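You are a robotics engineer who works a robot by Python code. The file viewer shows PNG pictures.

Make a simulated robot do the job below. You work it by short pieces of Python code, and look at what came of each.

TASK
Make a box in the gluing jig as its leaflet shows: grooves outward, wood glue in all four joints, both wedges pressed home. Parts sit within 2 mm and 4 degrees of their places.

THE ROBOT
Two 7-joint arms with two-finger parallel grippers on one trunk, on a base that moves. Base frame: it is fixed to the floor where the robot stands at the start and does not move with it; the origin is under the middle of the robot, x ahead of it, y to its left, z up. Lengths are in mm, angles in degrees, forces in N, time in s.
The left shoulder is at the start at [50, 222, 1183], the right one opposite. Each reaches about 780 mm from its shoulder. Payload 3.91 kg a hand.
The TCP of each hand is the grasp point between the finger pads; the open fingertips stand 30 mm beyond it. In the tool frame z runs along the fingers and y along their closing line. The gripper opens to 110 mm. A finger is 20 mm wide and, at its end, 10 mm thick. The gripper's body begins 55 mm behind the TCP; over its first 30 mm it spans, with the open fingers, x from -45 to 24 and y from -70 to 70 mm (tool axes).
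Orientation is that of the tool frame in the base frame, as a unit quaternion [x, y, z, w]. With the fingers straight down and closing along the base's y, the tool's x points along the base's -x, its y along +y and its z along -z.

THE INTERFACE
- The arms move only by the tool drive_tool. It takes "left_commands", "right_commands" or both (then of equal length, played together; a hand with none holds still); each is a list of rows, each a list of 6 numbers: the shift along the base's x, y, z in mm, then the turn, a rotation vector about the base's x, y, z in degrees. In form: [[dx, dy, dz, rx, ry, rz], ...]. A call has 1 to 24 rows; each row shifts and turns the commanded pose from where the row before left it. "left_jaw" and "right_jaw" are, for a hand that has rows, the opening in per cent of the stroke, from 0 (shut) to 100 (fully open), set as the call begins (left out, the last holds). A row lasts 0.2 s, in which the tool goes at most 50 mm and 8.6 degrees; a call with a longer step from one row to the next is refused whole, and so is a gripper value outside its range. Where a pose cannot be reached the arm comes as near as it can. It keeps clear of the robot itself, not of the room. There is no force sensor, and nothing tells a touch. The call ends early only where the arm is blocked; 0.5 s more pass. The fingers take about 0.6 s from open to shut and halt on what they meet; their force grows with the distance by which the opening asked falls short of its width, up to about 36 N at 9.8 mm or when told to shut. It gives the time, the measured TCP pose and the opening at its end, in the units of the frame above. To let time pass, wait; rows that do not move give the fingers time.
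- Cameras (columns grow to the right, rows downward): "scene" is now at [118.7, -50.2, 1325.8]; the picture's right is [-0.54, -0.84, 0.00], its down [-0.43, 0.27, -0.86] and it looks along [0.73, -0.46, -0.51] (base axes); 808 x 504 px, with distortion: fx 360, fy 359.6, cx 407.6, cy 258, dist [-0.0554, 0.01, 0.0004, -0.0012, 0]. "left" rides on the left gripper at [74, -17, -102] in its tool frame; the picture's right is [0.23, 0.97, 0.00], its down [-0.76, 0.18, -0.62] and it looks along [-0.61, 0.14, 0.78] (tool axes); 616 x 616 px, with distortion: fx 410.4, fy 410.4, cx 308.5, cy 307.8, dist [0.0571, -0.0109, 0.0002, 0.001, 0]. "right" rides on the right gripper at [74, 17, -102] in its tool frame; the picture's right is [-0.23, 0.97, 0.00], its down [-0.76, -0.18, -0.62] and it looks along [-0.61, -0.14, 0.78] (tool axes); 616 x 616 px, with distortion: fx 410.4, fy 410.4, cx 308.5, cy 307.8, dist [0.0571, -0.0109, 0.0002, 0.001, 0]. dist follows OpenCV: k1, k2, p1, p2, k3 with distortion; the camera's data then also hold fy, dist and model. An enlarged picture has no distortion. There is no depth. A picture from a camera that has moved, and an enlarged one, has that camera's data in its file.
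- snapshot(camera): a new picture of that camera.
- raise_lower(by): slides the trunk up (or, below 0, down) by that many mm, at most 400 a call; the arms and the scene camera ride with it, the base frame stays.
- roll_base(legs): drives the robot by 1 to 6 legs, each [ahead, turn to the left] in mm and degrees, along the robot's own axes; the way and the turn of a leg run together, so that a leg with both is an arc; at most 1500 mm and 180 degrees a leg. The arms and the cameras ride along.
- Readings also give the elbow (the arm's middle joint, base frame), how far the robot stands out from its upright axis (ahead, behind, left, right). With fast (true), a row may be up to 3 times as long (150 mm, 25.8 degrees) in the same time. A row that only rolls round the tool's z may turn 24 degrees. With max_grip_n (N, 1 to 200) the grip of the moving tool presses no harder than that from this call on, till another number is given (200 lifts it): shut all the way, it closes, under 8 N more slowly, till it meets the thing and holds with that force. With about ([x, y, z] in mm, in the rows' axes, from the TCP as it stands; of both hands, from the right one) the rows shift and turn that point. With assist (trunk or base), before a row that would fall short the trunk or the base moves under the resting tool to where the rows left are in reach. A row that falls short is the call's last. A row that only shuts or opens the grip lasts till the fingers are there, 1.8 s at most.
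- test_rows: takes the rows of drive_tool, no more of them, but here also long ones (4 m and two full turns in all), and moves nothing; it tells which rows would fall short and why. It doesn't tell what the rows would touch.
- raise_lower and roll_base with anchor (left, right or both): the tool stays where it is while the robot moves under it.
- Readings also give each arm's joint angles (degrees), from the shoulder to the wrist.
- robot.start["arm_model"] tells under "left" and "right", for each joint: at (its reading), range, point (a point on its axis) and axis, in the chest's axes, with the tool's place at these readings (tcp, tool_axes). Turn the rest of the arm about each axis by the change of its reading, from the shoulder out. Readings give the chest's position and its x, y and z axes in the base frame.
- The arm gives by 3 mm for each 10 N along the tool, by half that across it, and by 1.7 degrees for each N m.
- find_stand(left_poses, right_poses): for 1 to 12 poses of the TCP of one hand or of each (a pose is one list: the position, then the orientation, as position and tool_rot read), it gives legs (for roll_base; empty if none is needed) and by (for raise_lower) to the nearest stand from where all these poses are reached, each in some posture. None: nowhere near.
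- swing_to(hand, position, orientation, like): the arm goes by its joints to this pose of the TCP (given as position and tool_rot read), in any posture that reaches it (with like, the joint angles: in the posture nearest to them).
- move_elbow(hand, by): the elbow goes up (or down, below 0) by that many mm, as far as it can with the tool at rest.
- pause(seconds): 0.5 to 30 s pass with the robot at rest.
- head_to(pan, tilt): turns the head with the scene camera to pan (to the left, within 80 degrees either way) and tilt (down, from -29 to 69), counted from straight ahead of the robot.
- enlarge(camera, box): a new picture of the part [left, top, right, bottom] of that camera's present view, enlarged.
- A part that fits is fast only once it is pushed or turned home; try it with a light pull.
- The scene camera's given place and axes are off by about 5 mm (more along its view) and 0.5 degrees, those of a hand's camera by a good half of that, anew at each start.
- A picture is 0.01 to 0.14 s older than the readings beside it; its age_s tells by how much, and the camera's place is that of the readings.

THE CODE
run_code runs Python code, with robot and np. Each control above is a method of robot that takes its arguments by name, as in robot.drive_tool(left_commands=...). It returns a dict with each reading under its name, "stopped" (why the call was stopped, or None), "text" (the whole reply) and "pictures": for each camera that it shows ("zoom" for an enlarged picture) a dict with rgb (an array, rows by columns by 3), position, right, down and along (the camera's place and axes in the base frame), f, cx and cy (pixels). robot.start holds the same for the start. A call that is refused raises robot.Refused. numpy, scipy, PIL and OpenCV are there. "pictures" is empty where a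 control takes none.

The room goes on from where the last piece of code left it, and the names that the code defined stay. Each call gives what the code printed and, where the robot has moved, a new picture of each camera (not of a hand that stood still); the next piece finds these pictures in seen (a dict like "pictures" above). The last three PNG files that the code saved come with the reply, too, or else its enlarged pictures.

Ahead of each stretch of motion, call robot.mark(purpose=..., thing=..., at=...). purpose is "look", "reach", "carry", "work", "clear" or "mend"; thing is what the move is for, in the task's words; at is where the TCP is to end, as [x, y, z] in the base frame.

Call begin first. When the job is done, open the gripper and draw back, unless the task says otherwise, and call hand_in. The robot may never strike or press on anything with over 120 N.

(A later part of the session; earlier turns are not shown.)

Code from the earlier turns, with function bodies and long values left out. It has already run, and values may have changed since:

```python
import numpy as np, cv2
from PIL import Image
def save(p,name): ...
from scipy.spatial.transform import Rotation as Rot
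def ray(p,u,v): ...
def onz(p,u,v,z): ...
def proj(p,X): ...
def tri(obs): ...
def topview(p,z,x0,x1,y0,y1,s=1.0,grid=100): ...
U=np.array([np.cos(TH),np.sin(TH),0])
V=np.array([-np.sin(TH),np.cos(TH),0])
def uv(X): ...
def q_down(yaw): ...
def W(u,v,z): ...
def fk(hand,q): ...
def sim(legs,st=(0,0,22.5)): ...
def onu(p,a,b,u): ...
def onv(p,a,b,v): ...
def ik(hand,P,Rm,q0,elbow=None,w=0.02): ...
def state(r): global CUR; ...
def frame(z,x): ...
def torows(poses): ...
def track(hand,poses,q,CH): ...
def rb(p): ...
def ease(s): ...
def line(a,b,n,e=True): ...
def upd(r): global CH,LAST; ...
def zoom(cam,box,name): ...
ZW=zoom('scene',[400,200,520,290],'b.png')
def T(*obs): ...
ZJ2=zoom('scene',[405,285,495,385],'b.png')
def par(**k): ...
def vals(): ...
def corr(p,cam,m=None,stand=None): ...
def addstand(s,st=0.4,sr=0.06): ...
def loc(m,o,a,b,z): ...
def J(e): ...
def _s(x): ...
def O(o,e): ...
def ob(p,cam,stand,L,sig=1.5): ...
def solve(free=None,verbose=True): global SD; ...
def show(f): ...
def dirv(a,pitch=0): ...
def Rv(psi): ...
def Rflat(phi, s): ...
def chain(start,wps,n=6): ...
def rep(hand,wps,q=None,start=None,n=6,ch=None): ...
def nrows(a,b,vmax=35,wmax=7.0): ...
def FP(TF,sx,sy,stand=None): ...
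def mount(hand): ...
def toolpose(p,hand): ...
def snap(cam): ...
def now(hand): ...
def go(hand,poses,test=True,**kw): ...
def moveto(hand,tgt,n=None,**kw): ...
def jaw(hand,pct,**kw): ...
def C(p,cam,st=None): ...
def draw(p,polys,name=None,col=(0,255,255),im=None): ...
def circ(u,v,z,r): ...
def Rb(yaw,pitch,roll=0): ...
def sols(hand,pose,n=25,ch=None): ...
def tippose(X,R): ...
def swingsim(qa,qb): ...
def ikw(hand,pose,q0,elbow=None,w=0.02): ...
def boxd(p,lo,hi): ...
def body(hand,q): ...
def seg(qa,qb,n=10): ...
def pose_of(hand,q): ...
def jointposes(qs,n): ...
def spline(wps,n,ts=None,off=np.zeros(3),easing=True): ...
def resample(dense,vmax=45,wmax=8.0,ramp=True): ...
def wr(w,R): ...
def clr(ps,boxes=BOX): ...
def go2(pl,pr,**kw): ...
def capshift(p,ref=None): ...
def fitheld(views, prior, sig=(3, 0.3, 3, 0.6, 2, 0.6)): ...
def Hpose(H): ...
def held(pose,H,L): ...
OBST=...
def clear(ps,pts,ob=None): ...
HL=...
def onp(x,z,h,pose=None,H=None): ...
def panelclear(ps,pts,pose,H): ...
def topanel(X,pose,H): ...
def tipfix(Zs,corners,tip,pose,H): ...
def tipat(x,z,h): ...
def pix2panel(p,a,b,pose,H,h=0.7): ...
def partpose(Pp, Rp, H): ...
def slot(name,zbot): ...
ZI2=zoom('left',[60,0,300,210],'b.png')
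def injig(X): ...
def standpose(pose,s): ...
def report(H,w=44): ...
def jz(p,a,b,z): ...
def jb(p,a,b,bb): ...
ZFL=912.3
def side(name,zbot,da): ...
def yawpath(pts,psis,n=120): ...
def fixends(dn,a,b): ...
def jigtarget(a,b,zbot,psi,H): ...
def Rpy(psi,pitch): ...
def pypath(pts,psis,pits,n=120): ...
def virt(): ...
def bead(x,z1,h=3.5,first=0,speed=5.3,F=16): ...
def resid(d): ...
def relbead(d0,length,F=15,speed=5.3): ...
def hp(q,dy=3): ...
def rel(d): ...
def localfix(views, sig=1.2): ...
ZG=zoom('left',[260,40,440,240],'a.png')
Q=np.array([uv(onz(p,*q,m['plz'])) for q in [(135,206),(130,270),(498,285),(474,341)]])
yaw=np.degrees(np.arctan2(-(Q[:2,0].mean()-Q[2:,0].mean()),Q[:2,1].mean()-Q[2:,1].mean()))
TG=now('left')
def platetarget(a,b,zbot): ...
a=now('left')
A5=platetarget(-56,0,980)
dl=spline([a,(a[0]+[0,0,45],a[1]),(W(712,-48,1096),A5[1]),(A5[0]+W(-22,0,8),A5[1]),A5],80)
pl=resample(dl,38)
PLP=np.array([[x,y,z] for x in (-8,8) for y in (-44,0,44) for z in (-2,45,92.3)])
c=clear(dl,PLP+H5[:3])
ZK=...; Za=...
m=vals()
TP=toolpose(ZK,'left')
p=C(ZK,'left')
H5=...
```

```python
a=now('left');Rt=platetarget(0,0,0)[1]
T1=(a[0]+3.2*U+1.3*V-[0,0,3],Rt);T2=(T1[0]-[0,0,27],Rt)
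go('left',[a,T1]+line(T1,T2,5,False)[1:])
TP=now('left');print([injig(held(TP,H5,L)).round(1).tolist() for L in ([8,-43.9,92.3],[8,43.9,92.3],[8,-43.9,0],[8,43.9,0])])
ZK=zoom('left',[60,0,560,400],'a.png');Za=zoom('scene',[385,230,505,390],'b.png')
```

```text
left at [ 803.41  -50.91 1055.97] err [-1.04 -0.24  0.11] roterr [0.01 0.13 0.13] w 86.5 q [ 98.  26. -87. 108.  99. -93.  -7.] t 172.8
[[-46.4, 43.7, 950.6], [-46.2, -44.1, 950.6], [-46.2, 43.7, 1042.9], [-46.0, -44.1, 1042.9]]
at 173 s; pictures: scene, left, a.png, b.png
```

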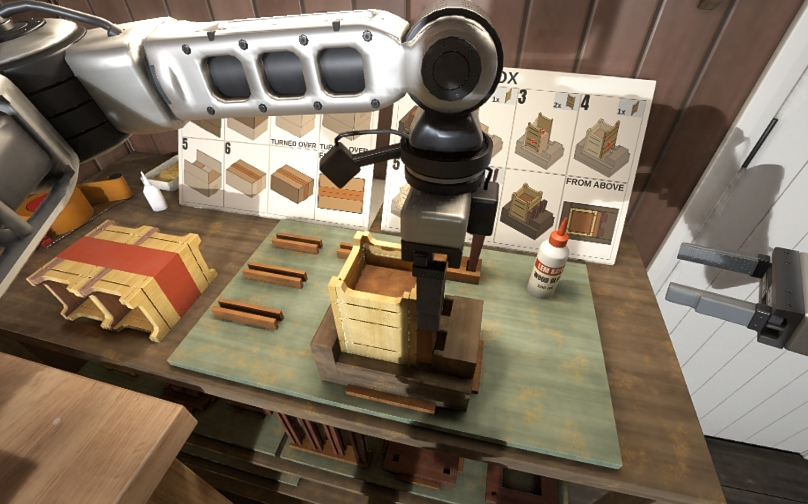

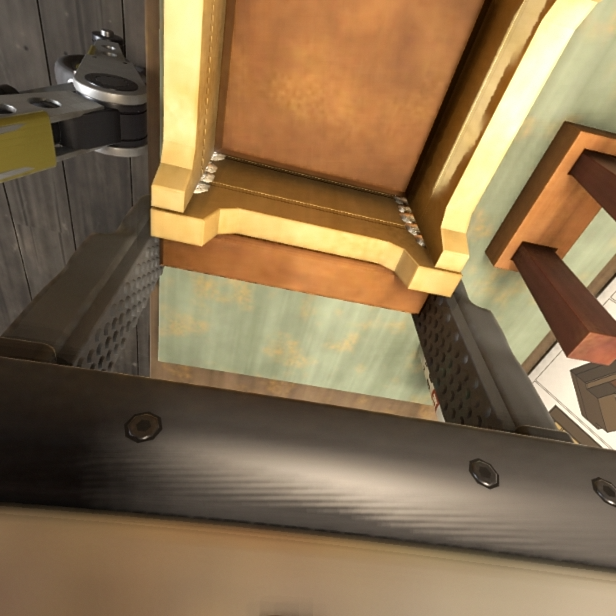

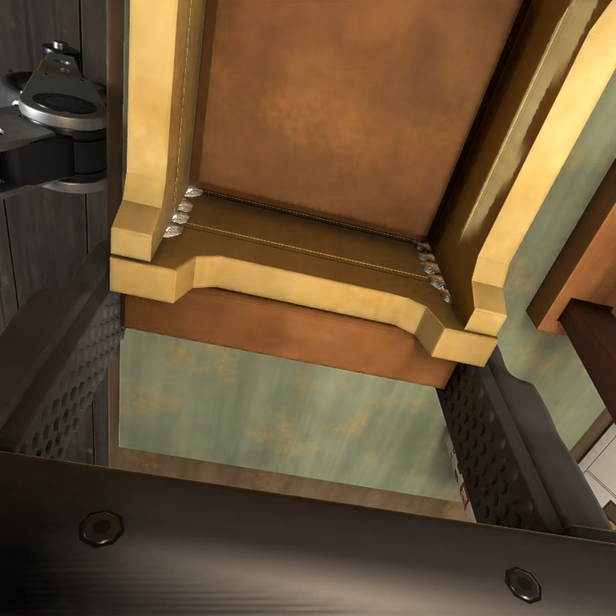

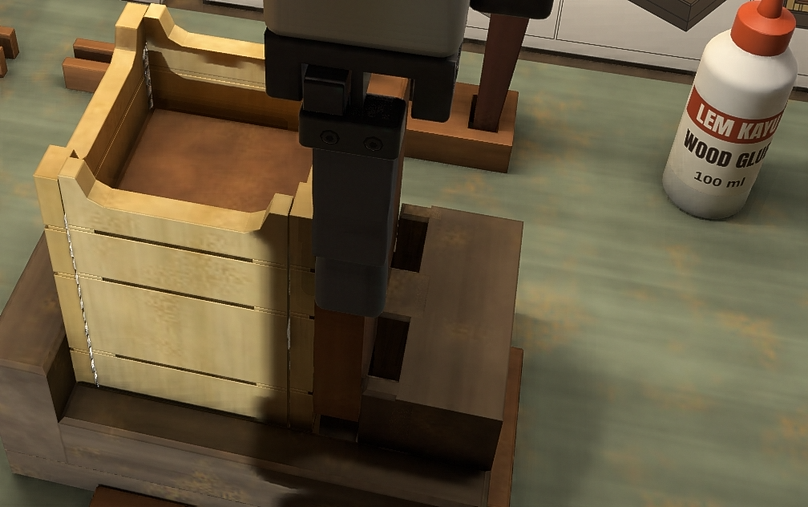

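```python
a=now('left')
go('left',line(a,(a[0]+0.2*V-[0,0,39.3],a[1]),7))
TP=now('left');print([injig(held(TP,H5,L)).round(1).tolist() for L in ([8,-43.9,92.3],[8,43.9,92.3],[8,-43.9,0],[8,43.9,0])])
ZK=zoom('left',[60,0,560,400],'a.png');Za=zoom('scene',[385,230,505,390],'b.png');Zr=zoom('right',[0,40,180,230],'c.png')
```

```text
left at [ 803.74  -50.39 1028.46] err [ 0.33  0.32 11.79] roterr [-0.14 -0.12 -0.04] w 86.5 q [ 95.  26. -89. 109.  95. -91.  -7.] t 174.4
[[-45.8, 44.0, 923.0], [-45.7, -43.8, 923.2], [-45.8, 44.2, 1015.3], [-45.7, -43.6, 1015.5]]
at 174 s; pictures: scene, left, a.png, b.png, c.png
```

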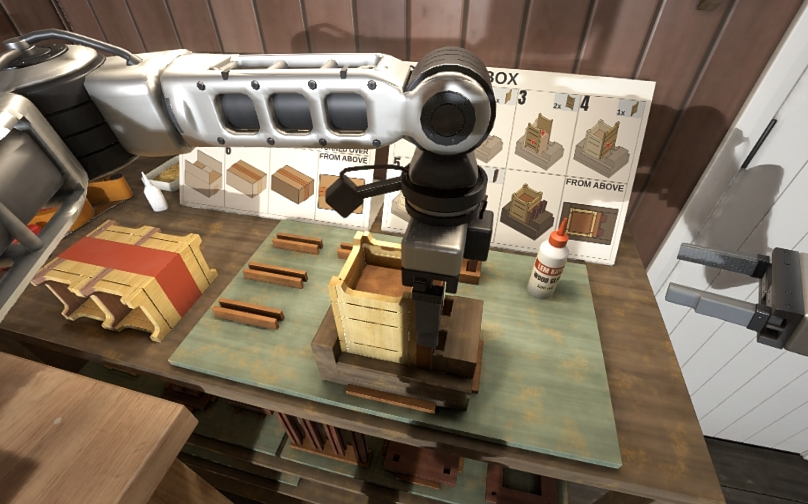

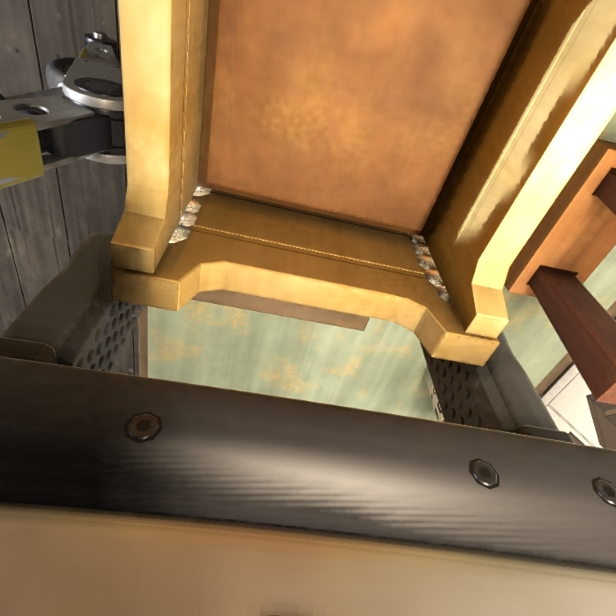

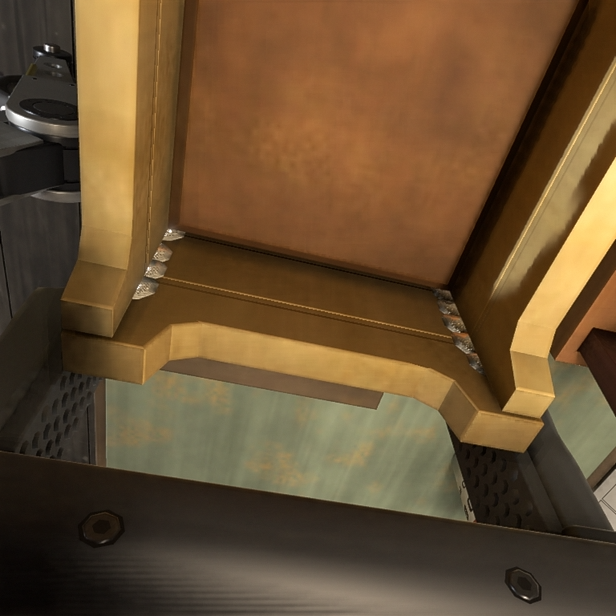

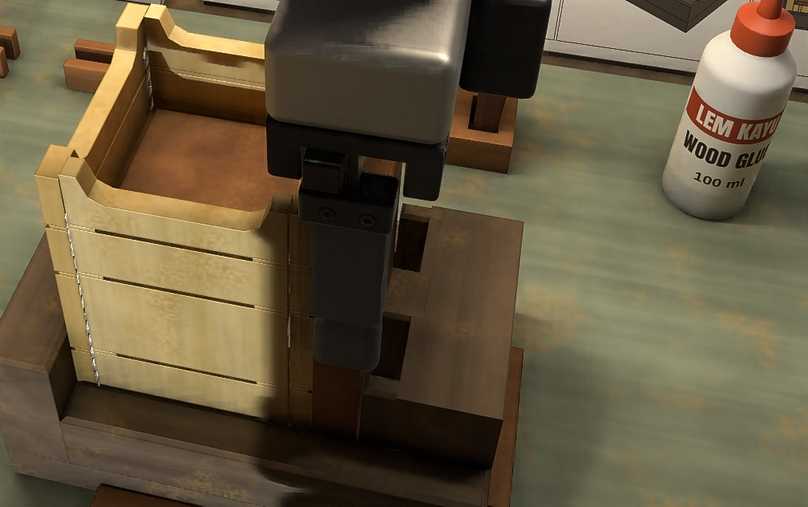

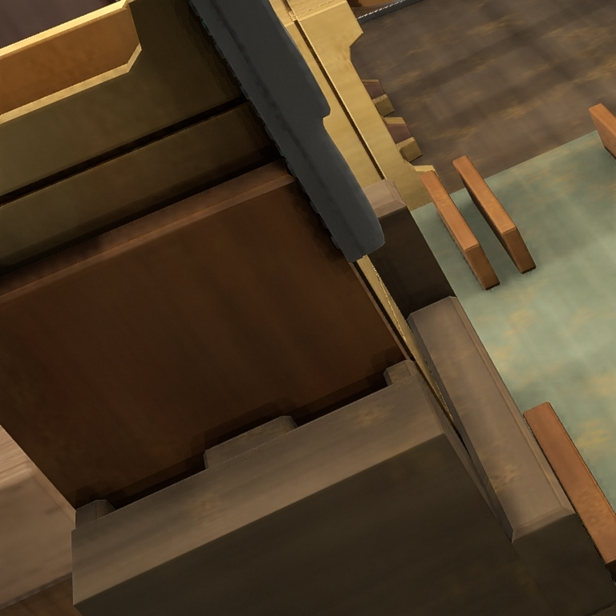

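```python
def ja(p,a_,b_,aa):
    o,d=ray(p,a_,b_);o2=injig(o);d2=injig(o+d)-o2;return o2+d2*(aa-o2[0])/d2[0]
im=np.clip((ZI2['rgb'][0:420,130:430].astype(float)/255)**0.55*255,0,255).astype(np.uint8)
Image.fromarray(im).resize((900,1260),Image.BICUBIC).save('a.png')
im=np.clip((ZJ2['rgb'][40:460,190:470].astype(float)/255)**0.5*255,0,255).astype(np.uint8)
Image.fromarray(im).resize((700,1050),Image.BICUBIC).save('b.png')
im=np.clip((ZG['rgb'][0:616,0:300].astype(float)/255)**0.5*255,0,255).astype(np.uint8)
Image.fromarray(im).resize((600,1232),Image.BICUBIC).save('c.png')
p=C(ZI2,'left','l11')
print('tooth bottom',ja(p,271,141,m['at']),ja(p,271,235,m['at']))
print('step foot on floor',jz(p,293,50,ZFL))
for z in (918,920,923,926): print(z,'step edge',jz(p,282,50,z),'slot wall foot',jz(p,243,80,z))
```

```text
tooth bottom [-62.48  11.4  924.77] [-62.48 -11.99 923.55]
step foot on floor [-60.39  31.37 912.3 ]
918 step edge [-61.76  31.48 918.  ] slot wall foot [-71.61  22.56 918.  ]
920 step edge [-61.25  31.74 920.  ] slot wall foot [-71.05  22.88 920.  ]
923 step edge [-60.49  32.14 923.  ] slot wall foot [-70.2   23.36 923.  ]
926 step edge [-59.73  32.54 926.  ] slot wall foot [-69.35  23.83 926.  ]
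at 174 s; pictures: a.png, b.png, c.png
```

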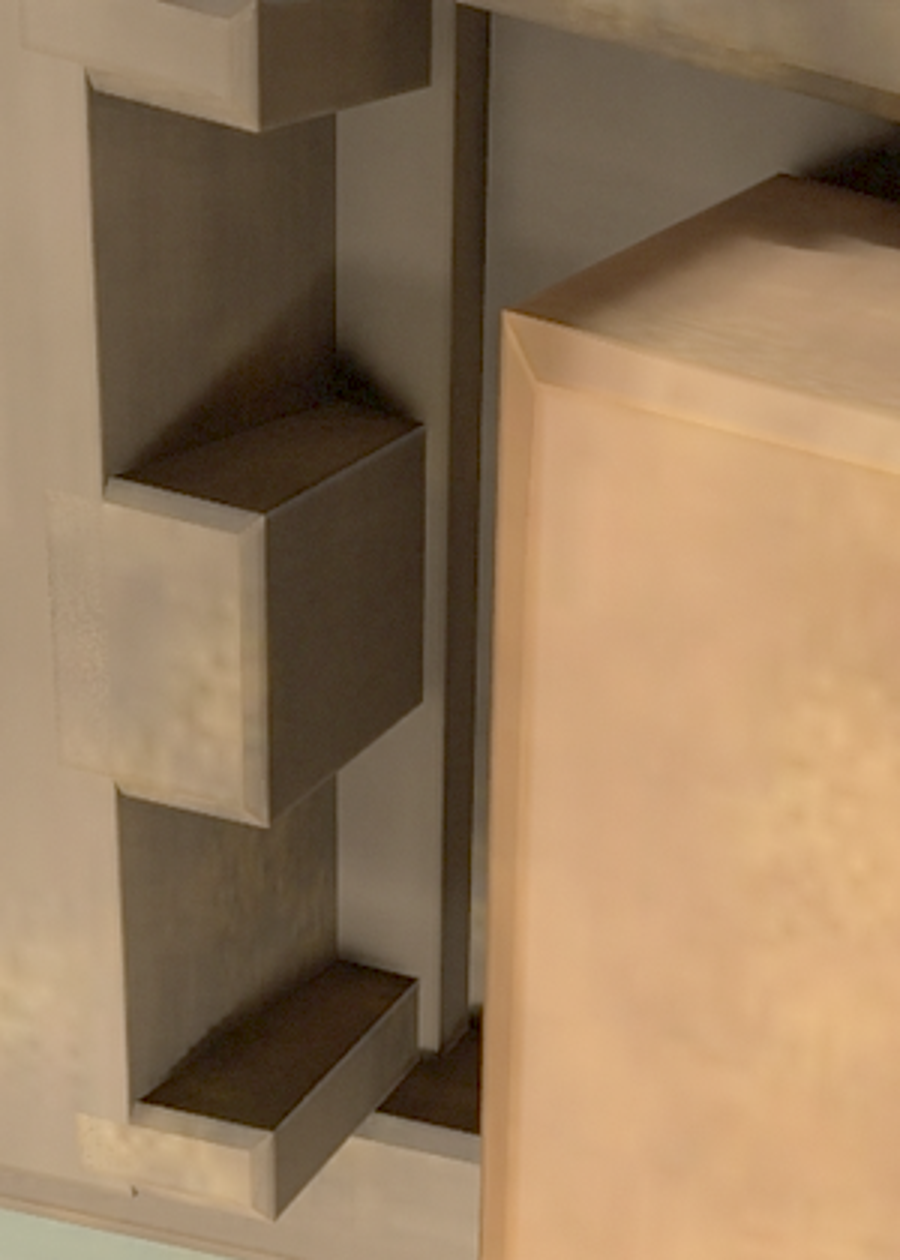

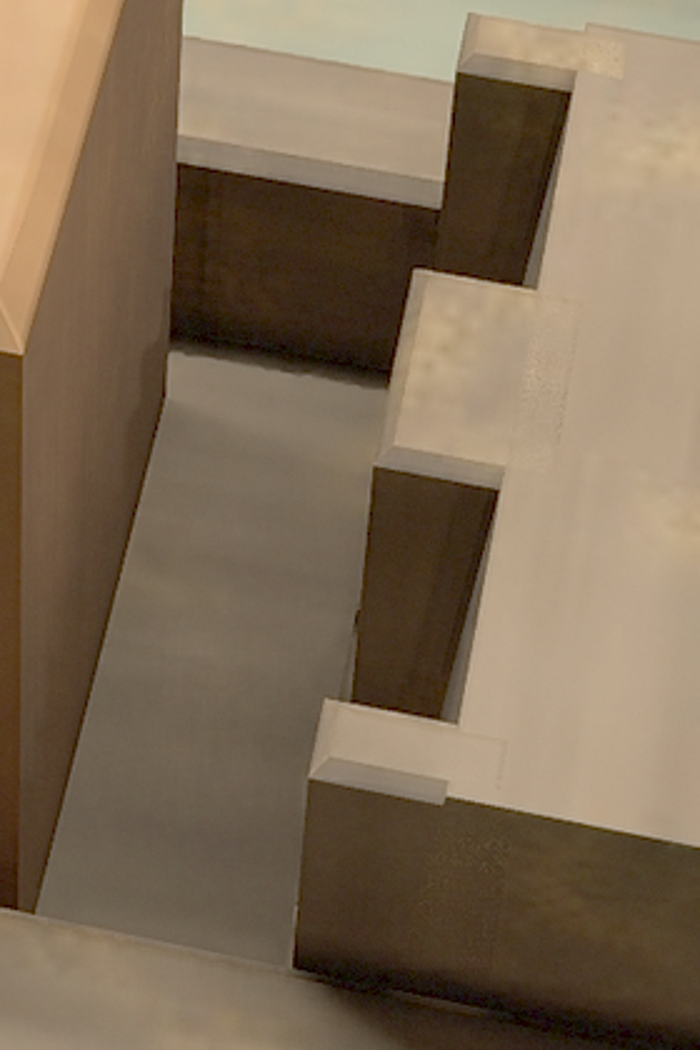

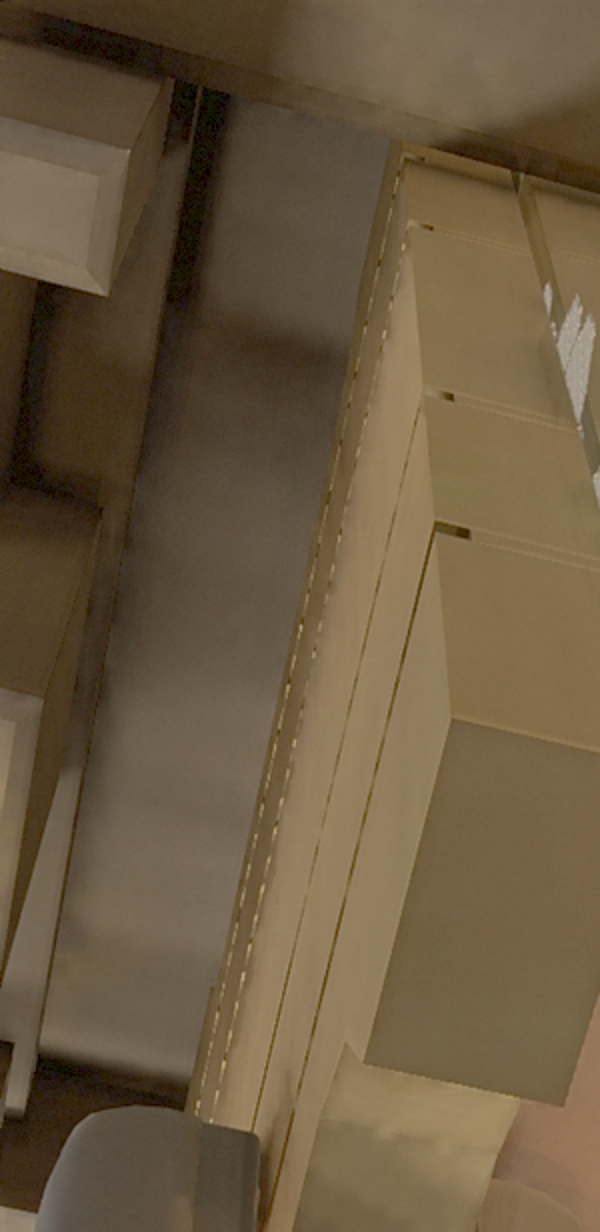

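```python
a=now('left')
robot.mark(purpose='mend',thing='pressure plate',at=list((a[0]-[0,0,11]).round()))
r=upd(robot.drive_tool(left_commands=[[0,0,5.2,0,0,0]]*2));print(uv(now('left')[0]),uv(a[0]))
Za=zoom('scene',[308,272,443,356],'a.png');Zb=zoom('scene',[308,322,443,406],'b.png')
def gam(p,name,g=0.6): Image.fromarray(np.clip((p['rgb']/255.)**g*255,0,255).astype(np.uint8)).resize((int(p['rgb'].shape[1]*1.5),int(p['rgb'].shape[0]*1.5)),Image.BICUBIC).save(name)
gam(Za,'a.png');gam(Zb,'b.png')
```

```text
[ 803.85  -50.46 1028.49] [ 803.74  -50.39 1028.46]
at 175 s; pictures: scene, a.png, b.png
```

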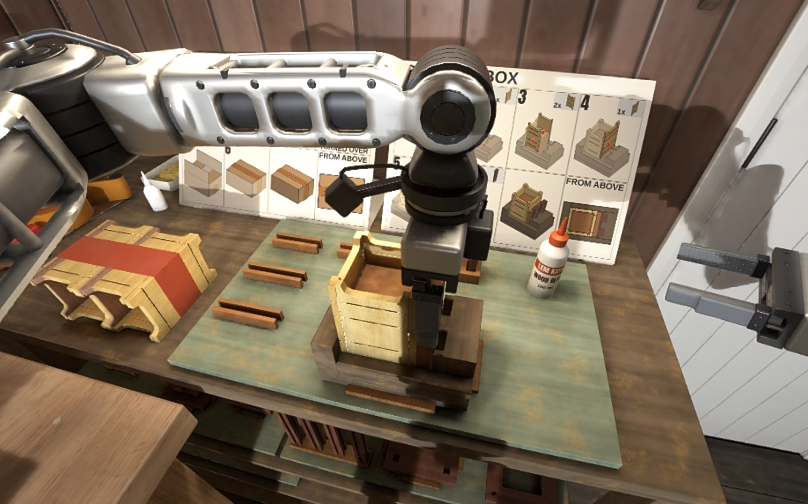

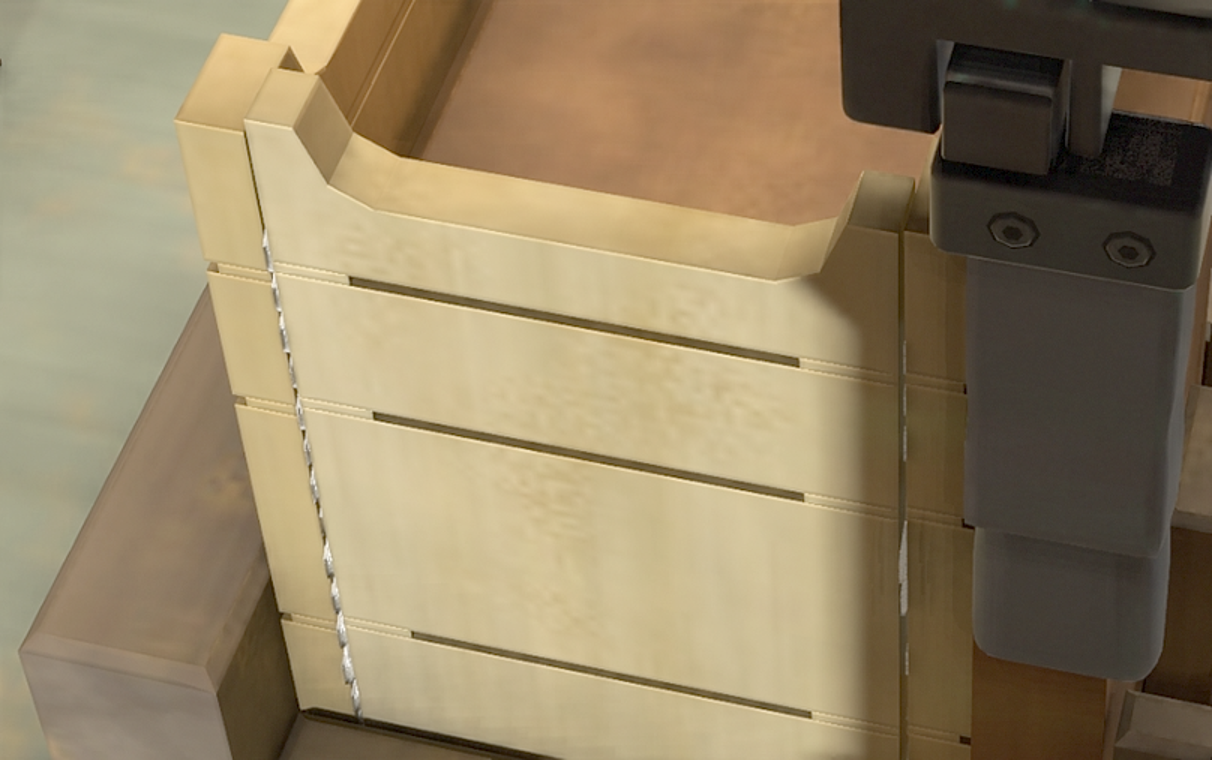

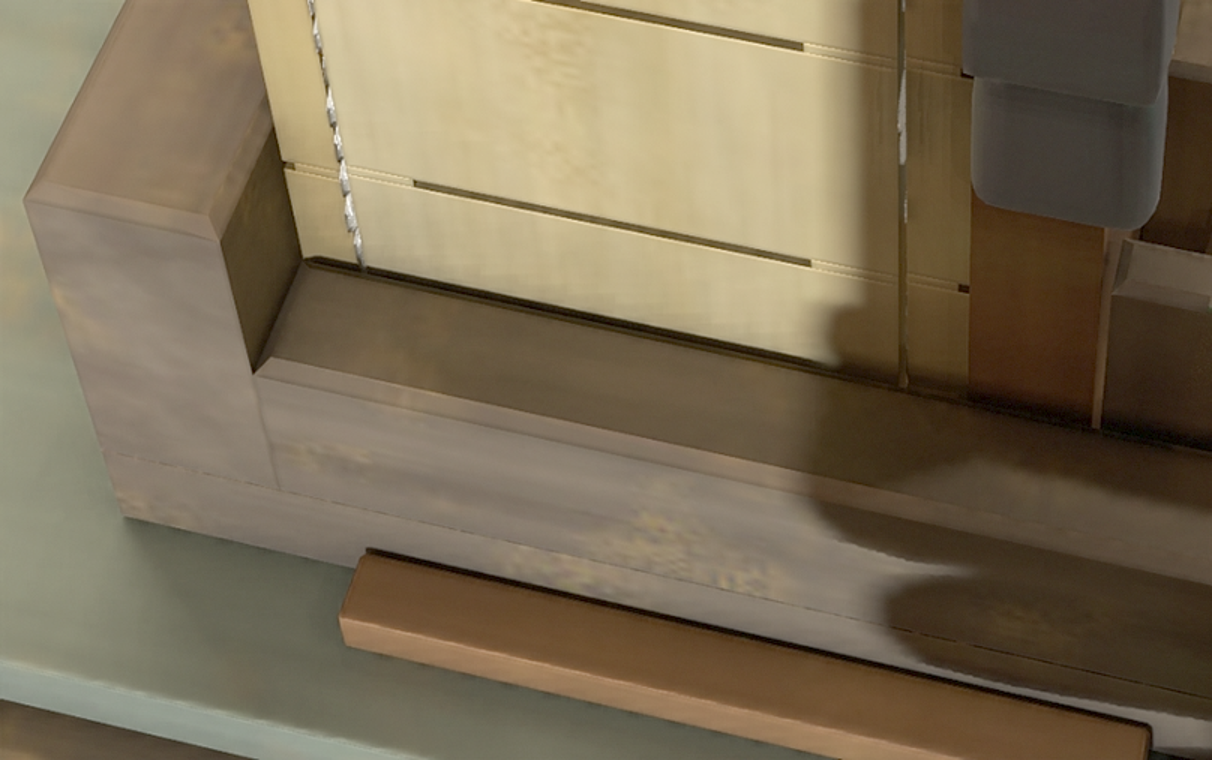

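```python
FUL=loc(vals(),'J',-62.5,0,969)
def lever(a,deg,extra=0,dz=0,n=4):
    out=[]
    for s in np.linspace(0,1,n+1):
        R=Rot.from_rotvec(-V*np.radians(deg*s));out.append((FUL+R.apply(a[0]-FUL)-extra*s*U+[0,0,dz*s],R*a[1]))
    return out
def platerep():
    TP=now('left');print('plate rear foot/top',[injig(held(TP,H5,L)).round(1).tolist() for L in ([-8.05,-43.9,92.3],[-8.05,43.9,92.3],[-8.05,0,0])])
a=now('left');A_before=a
go('left',lever(a,3.5,1.5,-1.0,5));platerep()
Za=zoom('scene',[308,272,443,356],'a.png');Zb=zoom('scene',[308,322,443,406],'b.png');gam(Za,'a.png');gam(Zb,'b.png')
```

```text
left at [ 799.58  -50.14 1027.84] err [0.88 0.32 0.11] roterr [ 0.16  0.4  -0.07] w 86.6 q [ 96.  24. -90. 107.  96. -93.  -6.] t 176.3
plate rear foot/top [[-60.3, 44.6, 922.4], [-60.3, -43.2, 922.4], [-65.2, 0.6, 1014.6]]
at 176 s; pictures: scene, left, a.png, b.png
```

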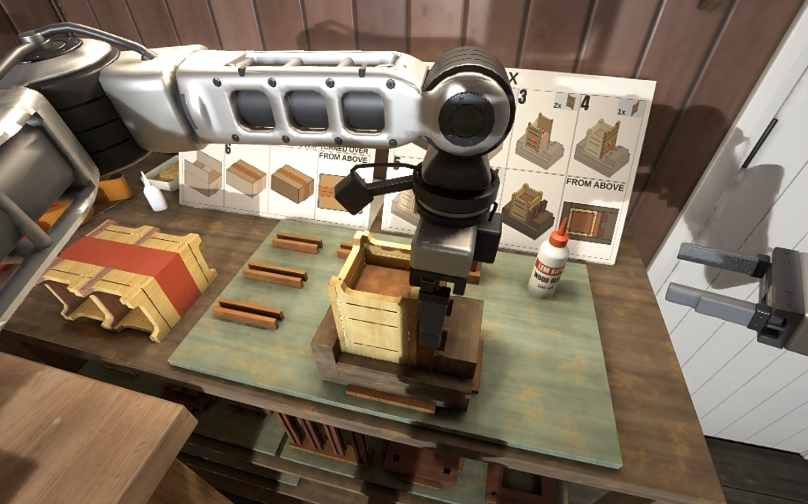

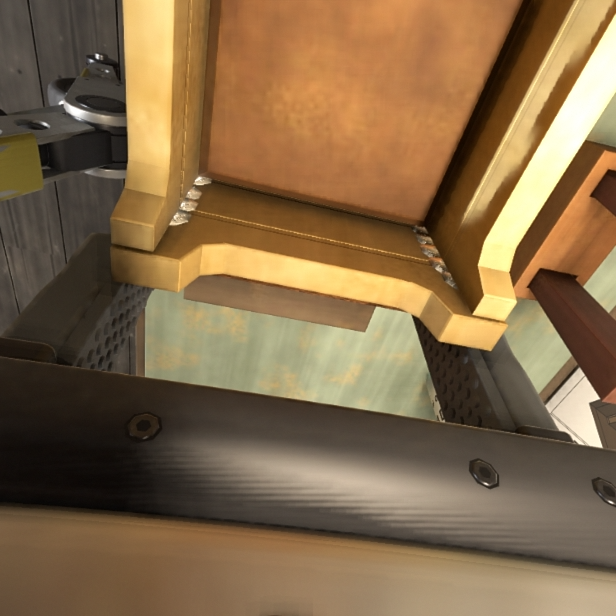

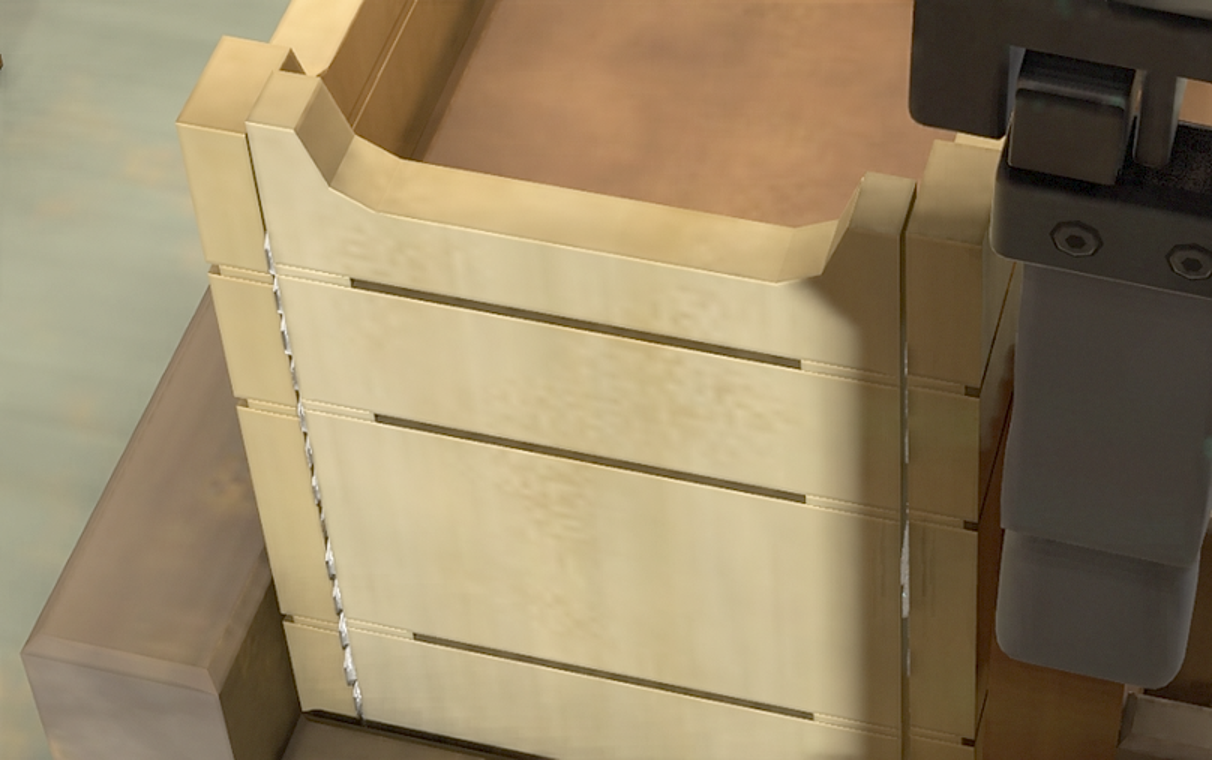

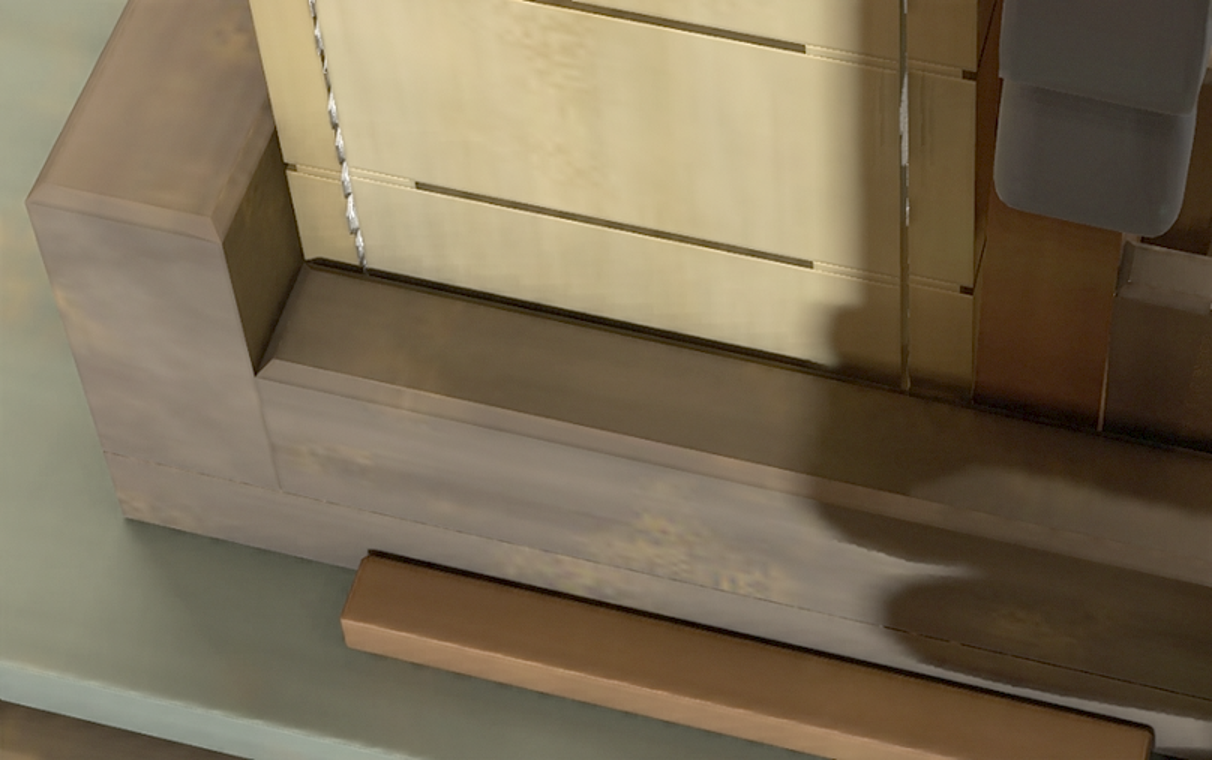

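```python
a=now('left')
go('left',lever(a,1.5,4.5,-1.0,4));platerep()
Za=zoom('scene',[308,272,443,356],'a.png');Zb=zoom('scene',[308,322,443,406],'b.png');gam(Za,'a.png');gam(Zb,'b.png')
```

```text
left at [ 798.43  -49.93 1027.52] err [4.89 0.21 0.66] roterr [ 0.01 -0.72  0.09] w 86.5 q [ 97.  22. -92. 106.  97. -94.  -5.] t 177.4
plate rear foot/top [[-57.5, 44.8, 922.2], [-57.3, -43.0, 922.1], [-65.9, 0.8, 1014.1]]
at 177 s; pictures: scene, a.png, b.png
```

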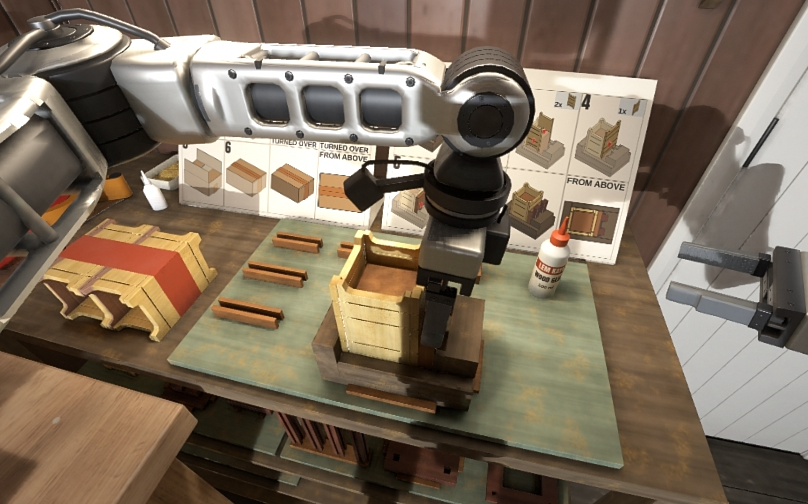

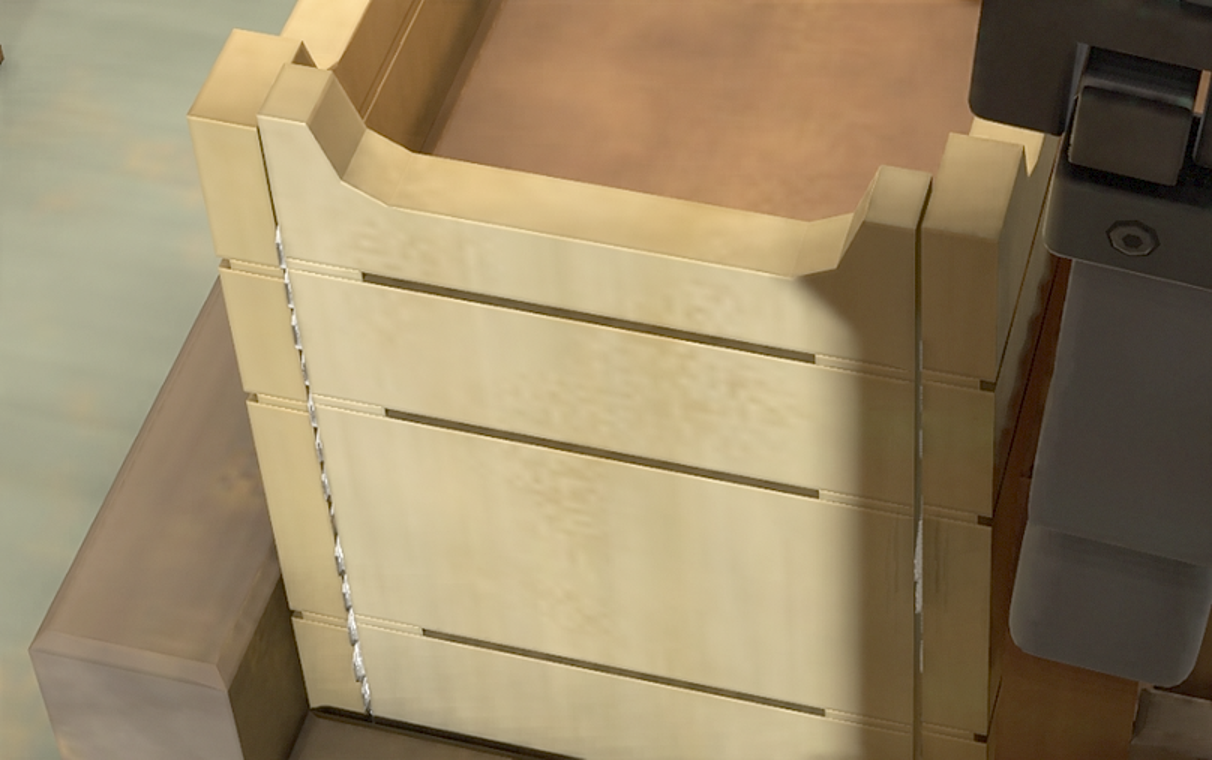

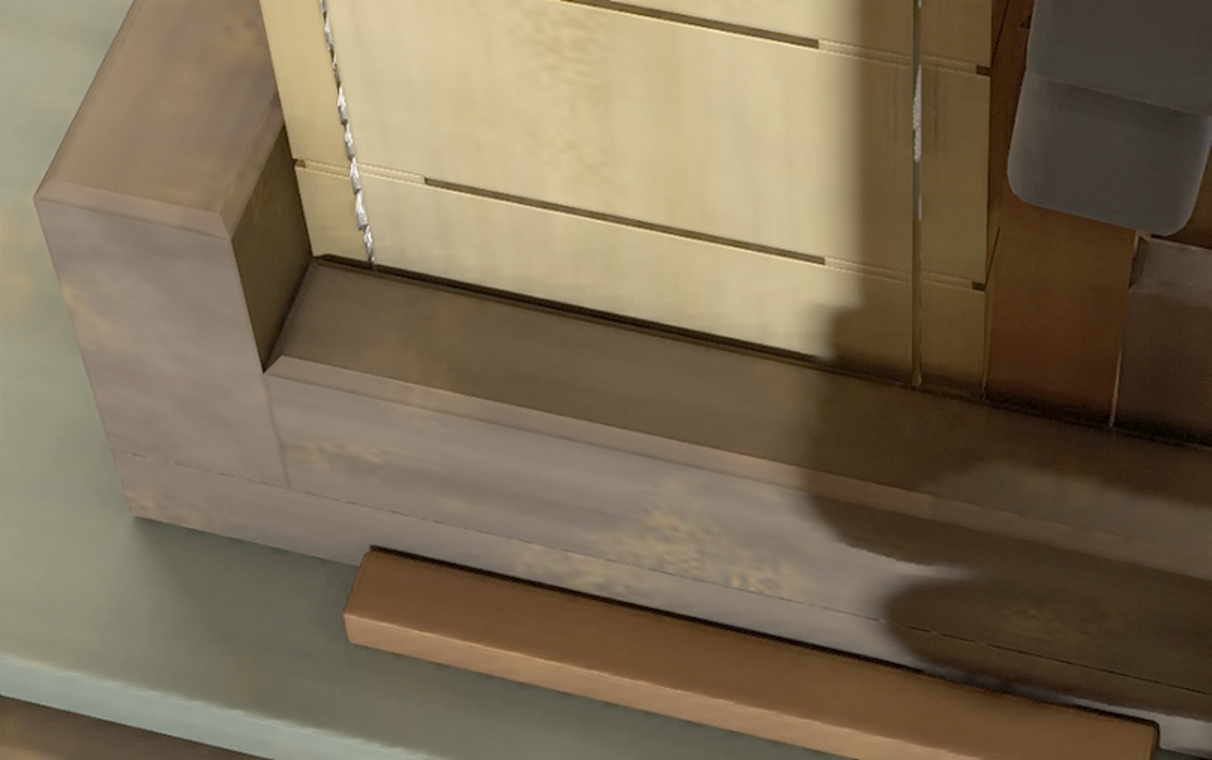

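```python
Zb0=Zb;Za0=Za
r=upd(robot.pause(seconds=3));platerep()
Za=zoom('scene',[308,272,443,356],'a.png');Zb=zoom('scene',[308,322,443,406],'b.png')
def strip(p,q,name):
    x=np.concatenate([p['rgb'][0:300,180:270],q['rgb'][0:300,180:270],p['rgb'][0:300,580:780],q['rgb'][0:300,580:780]],1)
    Image.fromarray(np.clip((x/255.)**0.6*255,0,255).astype(np.uint8)).resize((x.shape[1]*2,600),Image.BICUBIC).save(name)
strip(Zb0,Zb,'b.png');strip(Za0,Za,'a.png')
Zr=zoom('right',[60,90,180,210],'c.png');gam(Zr,'c.png')
```

```text
plate rear foot/top [[-57.3, 44.8, 922.1], [-57.2, -43.0, 922.0], [-66.0, 0.8, 1013.9]]
at 180 s; pictures: scene, b.png, a.png, c.png
```

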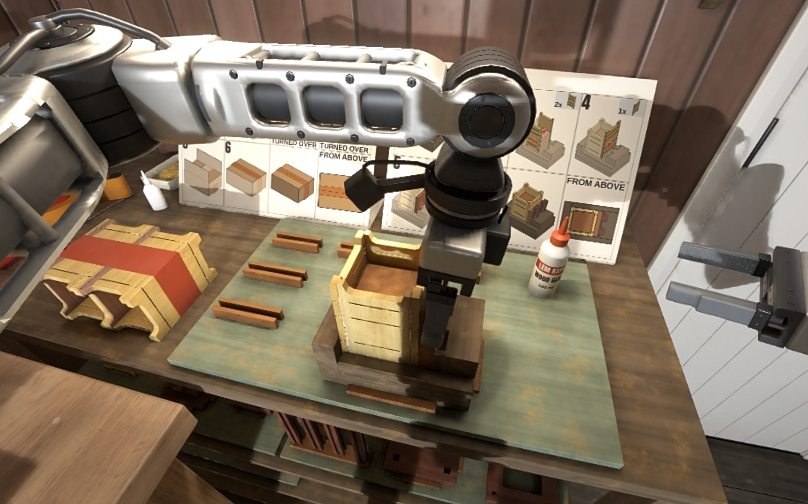

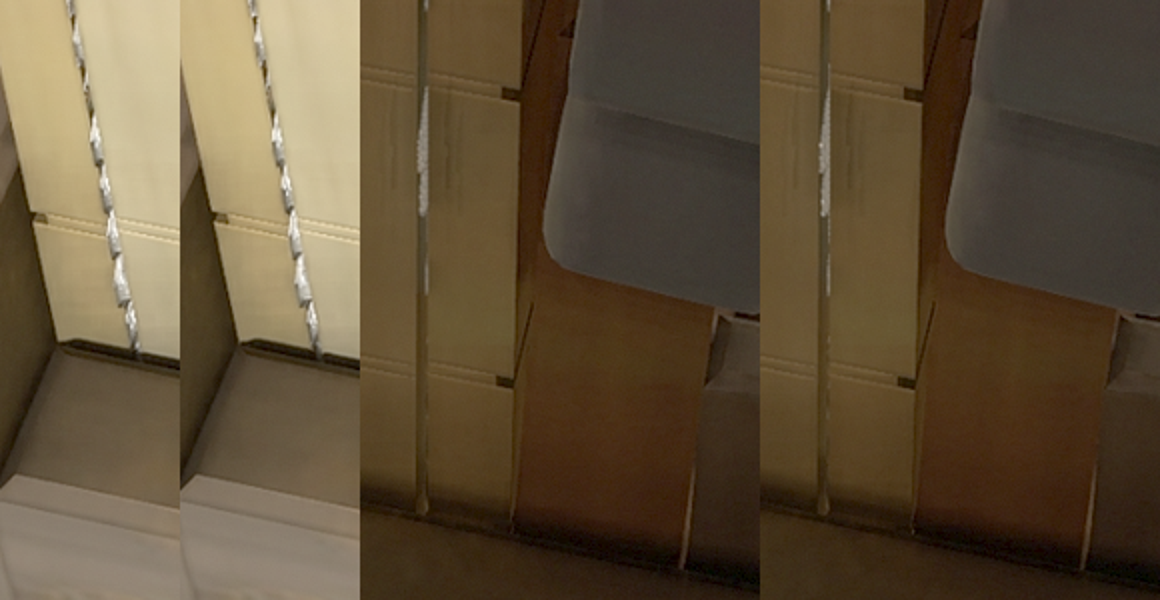

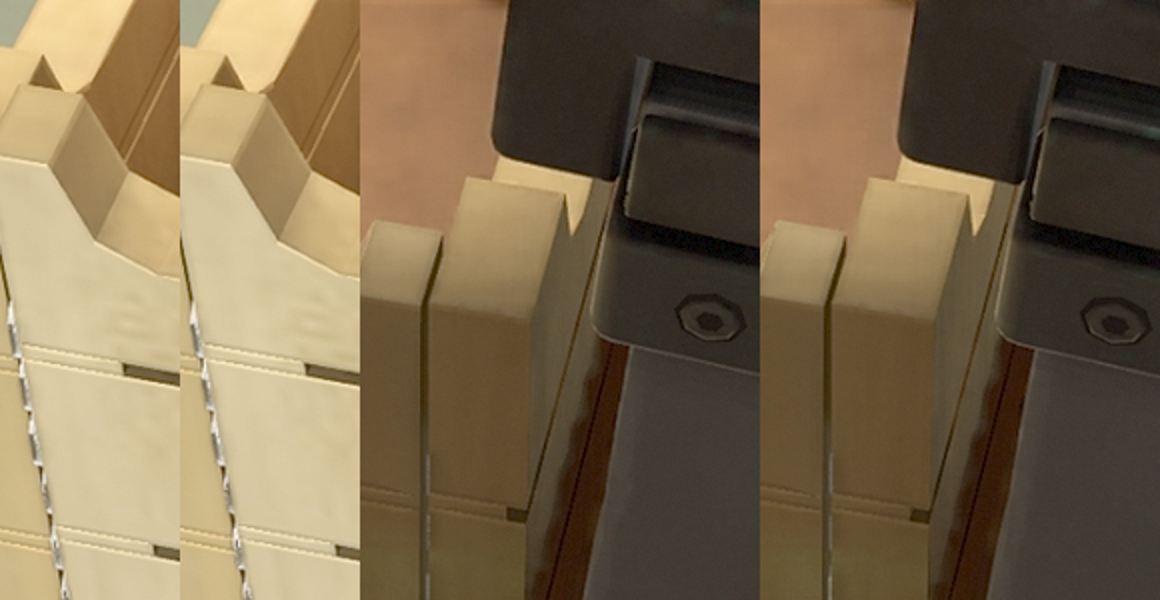

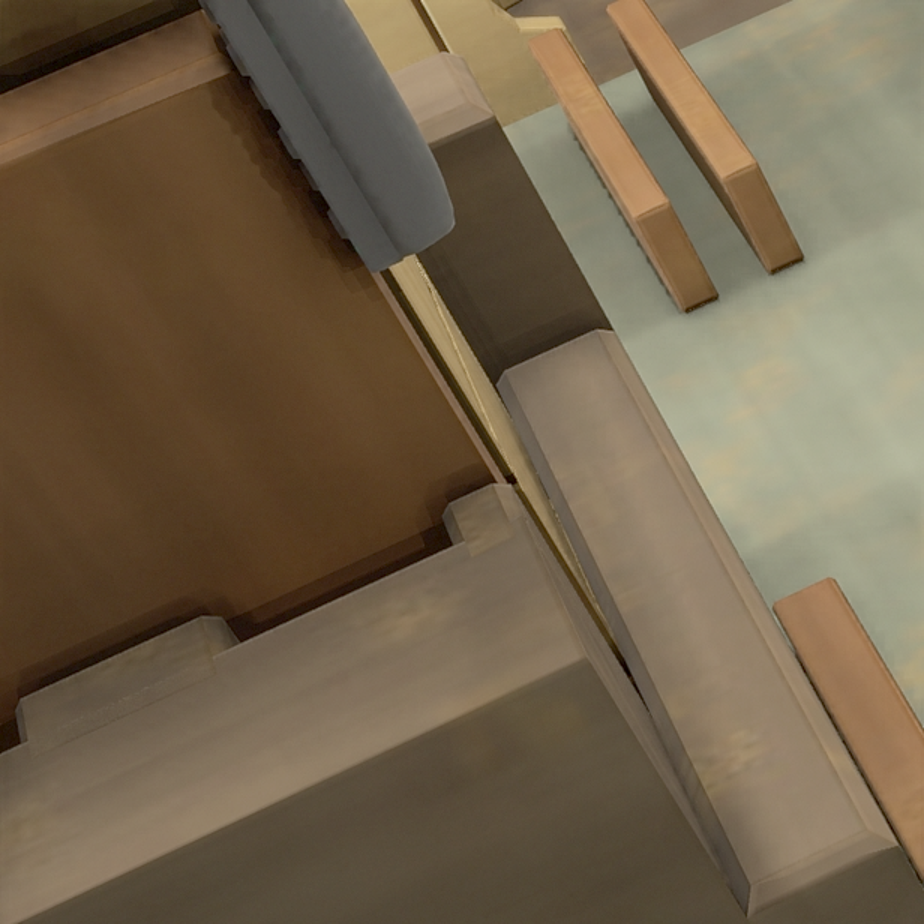

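```python
a=now('left')
robot.mark(purpose='clear',thing='pressure plate',at=list((a[0]+[0,0,55]).round()))
upd(robot.drive_tool(left_commands=[list(map(float,3.0*U+[0,0,1.5]))+[0,0,0]]*2))
jaw('left',100)
p=C(ZW,'scene','s7');m=vals()
Xb=uv(onz(p,506,474,m['zm']));print('holder foot',Xb)
Xt=uv(onv(p,516,427,Xb[1]));print('holder top',Xt)
for n,qs in dict(W1=[(448,397),(489,402),(483,151),(558,160)],W2=[(232,362),(272,367),(245,117),(321,126)]).items():
    print(n,[uv(onv(p,*q,m[n+'_v']+m['wb'])).round(1).tolist() for q in qs])
```

```text
left width 109.6 None t 181.6
holder foot [ 755.84 -195.95  894.35]
holder top [ 755.62 -195.95  913.  ]
W1 [[774.9, -204.3, 912.1], [763.7, -204.3, 912.7], [776.0, -204.3, 997.6], [757.6, -204.3, 998.1]]
W2 [[835.9, -204.2, 912.3], [824.5, -204.2, 912.8], [836.3, -204.2, 997.8], [816.8, -204.2, 998.4]]
at 182 s; pictures: scene, left
```

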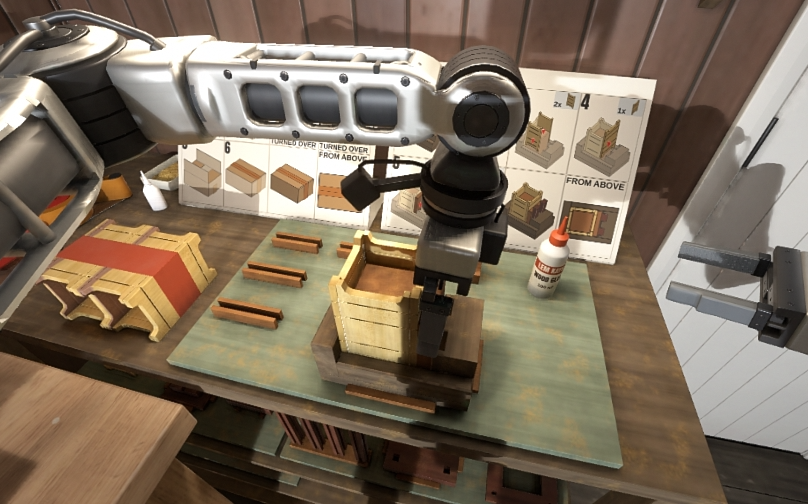

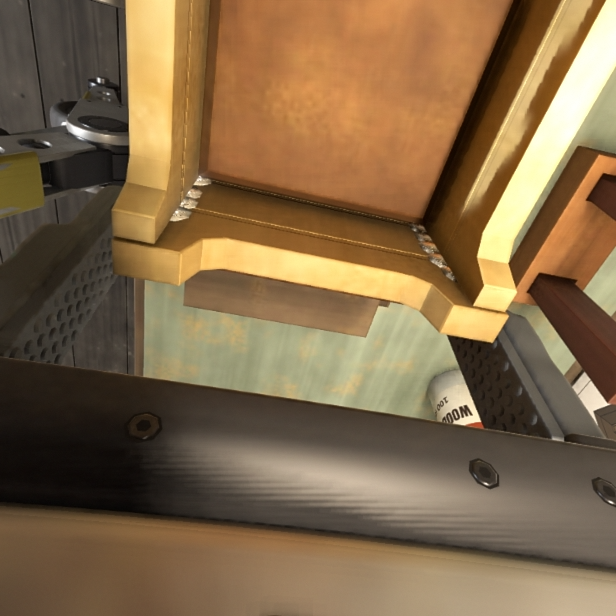

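```python
a=now('left');W1g=W(m['W1_u']-2.5,m['W1_v'],1010);tgt=(W1g+[0,0,38],Rv(0.4))
go('left',line(a,(a[0]+W(-8,0,38),a[1]),3))
a=now('left')
robot.mark(purpose='reach',thing='first wedge',at=list(W1g.round()))
dl=spline([a,(W(772,-130,1070),tgt[1]),tgt],60);pl=resample(dl,40)
go('left',pl,left_jaw=36)
ZK=zoom('left',[200,60,420,300],'a.png');Za=zoom('scene',[385,230,505,390],'b.png')
```

```text
left at [ 792.21  -48.89 1066.66] err [ 0.23  2.53 -0.4 ] roterr [ 0.1  -0.06 -0.07] w 109.6 q [101.  20. -88. 104. 101. -98.  -6.] t 182.7
left at [ 762.14 -216.32 1046.26] err [-2.2   0.02 -1.74] roterr [0.21 0.02 0.05] w 39.1 q [ 96.   3. -89.  52.  94. -95. -40.] t 184.5
at 184 s; pictures: scene, left, a.png, b.png
```

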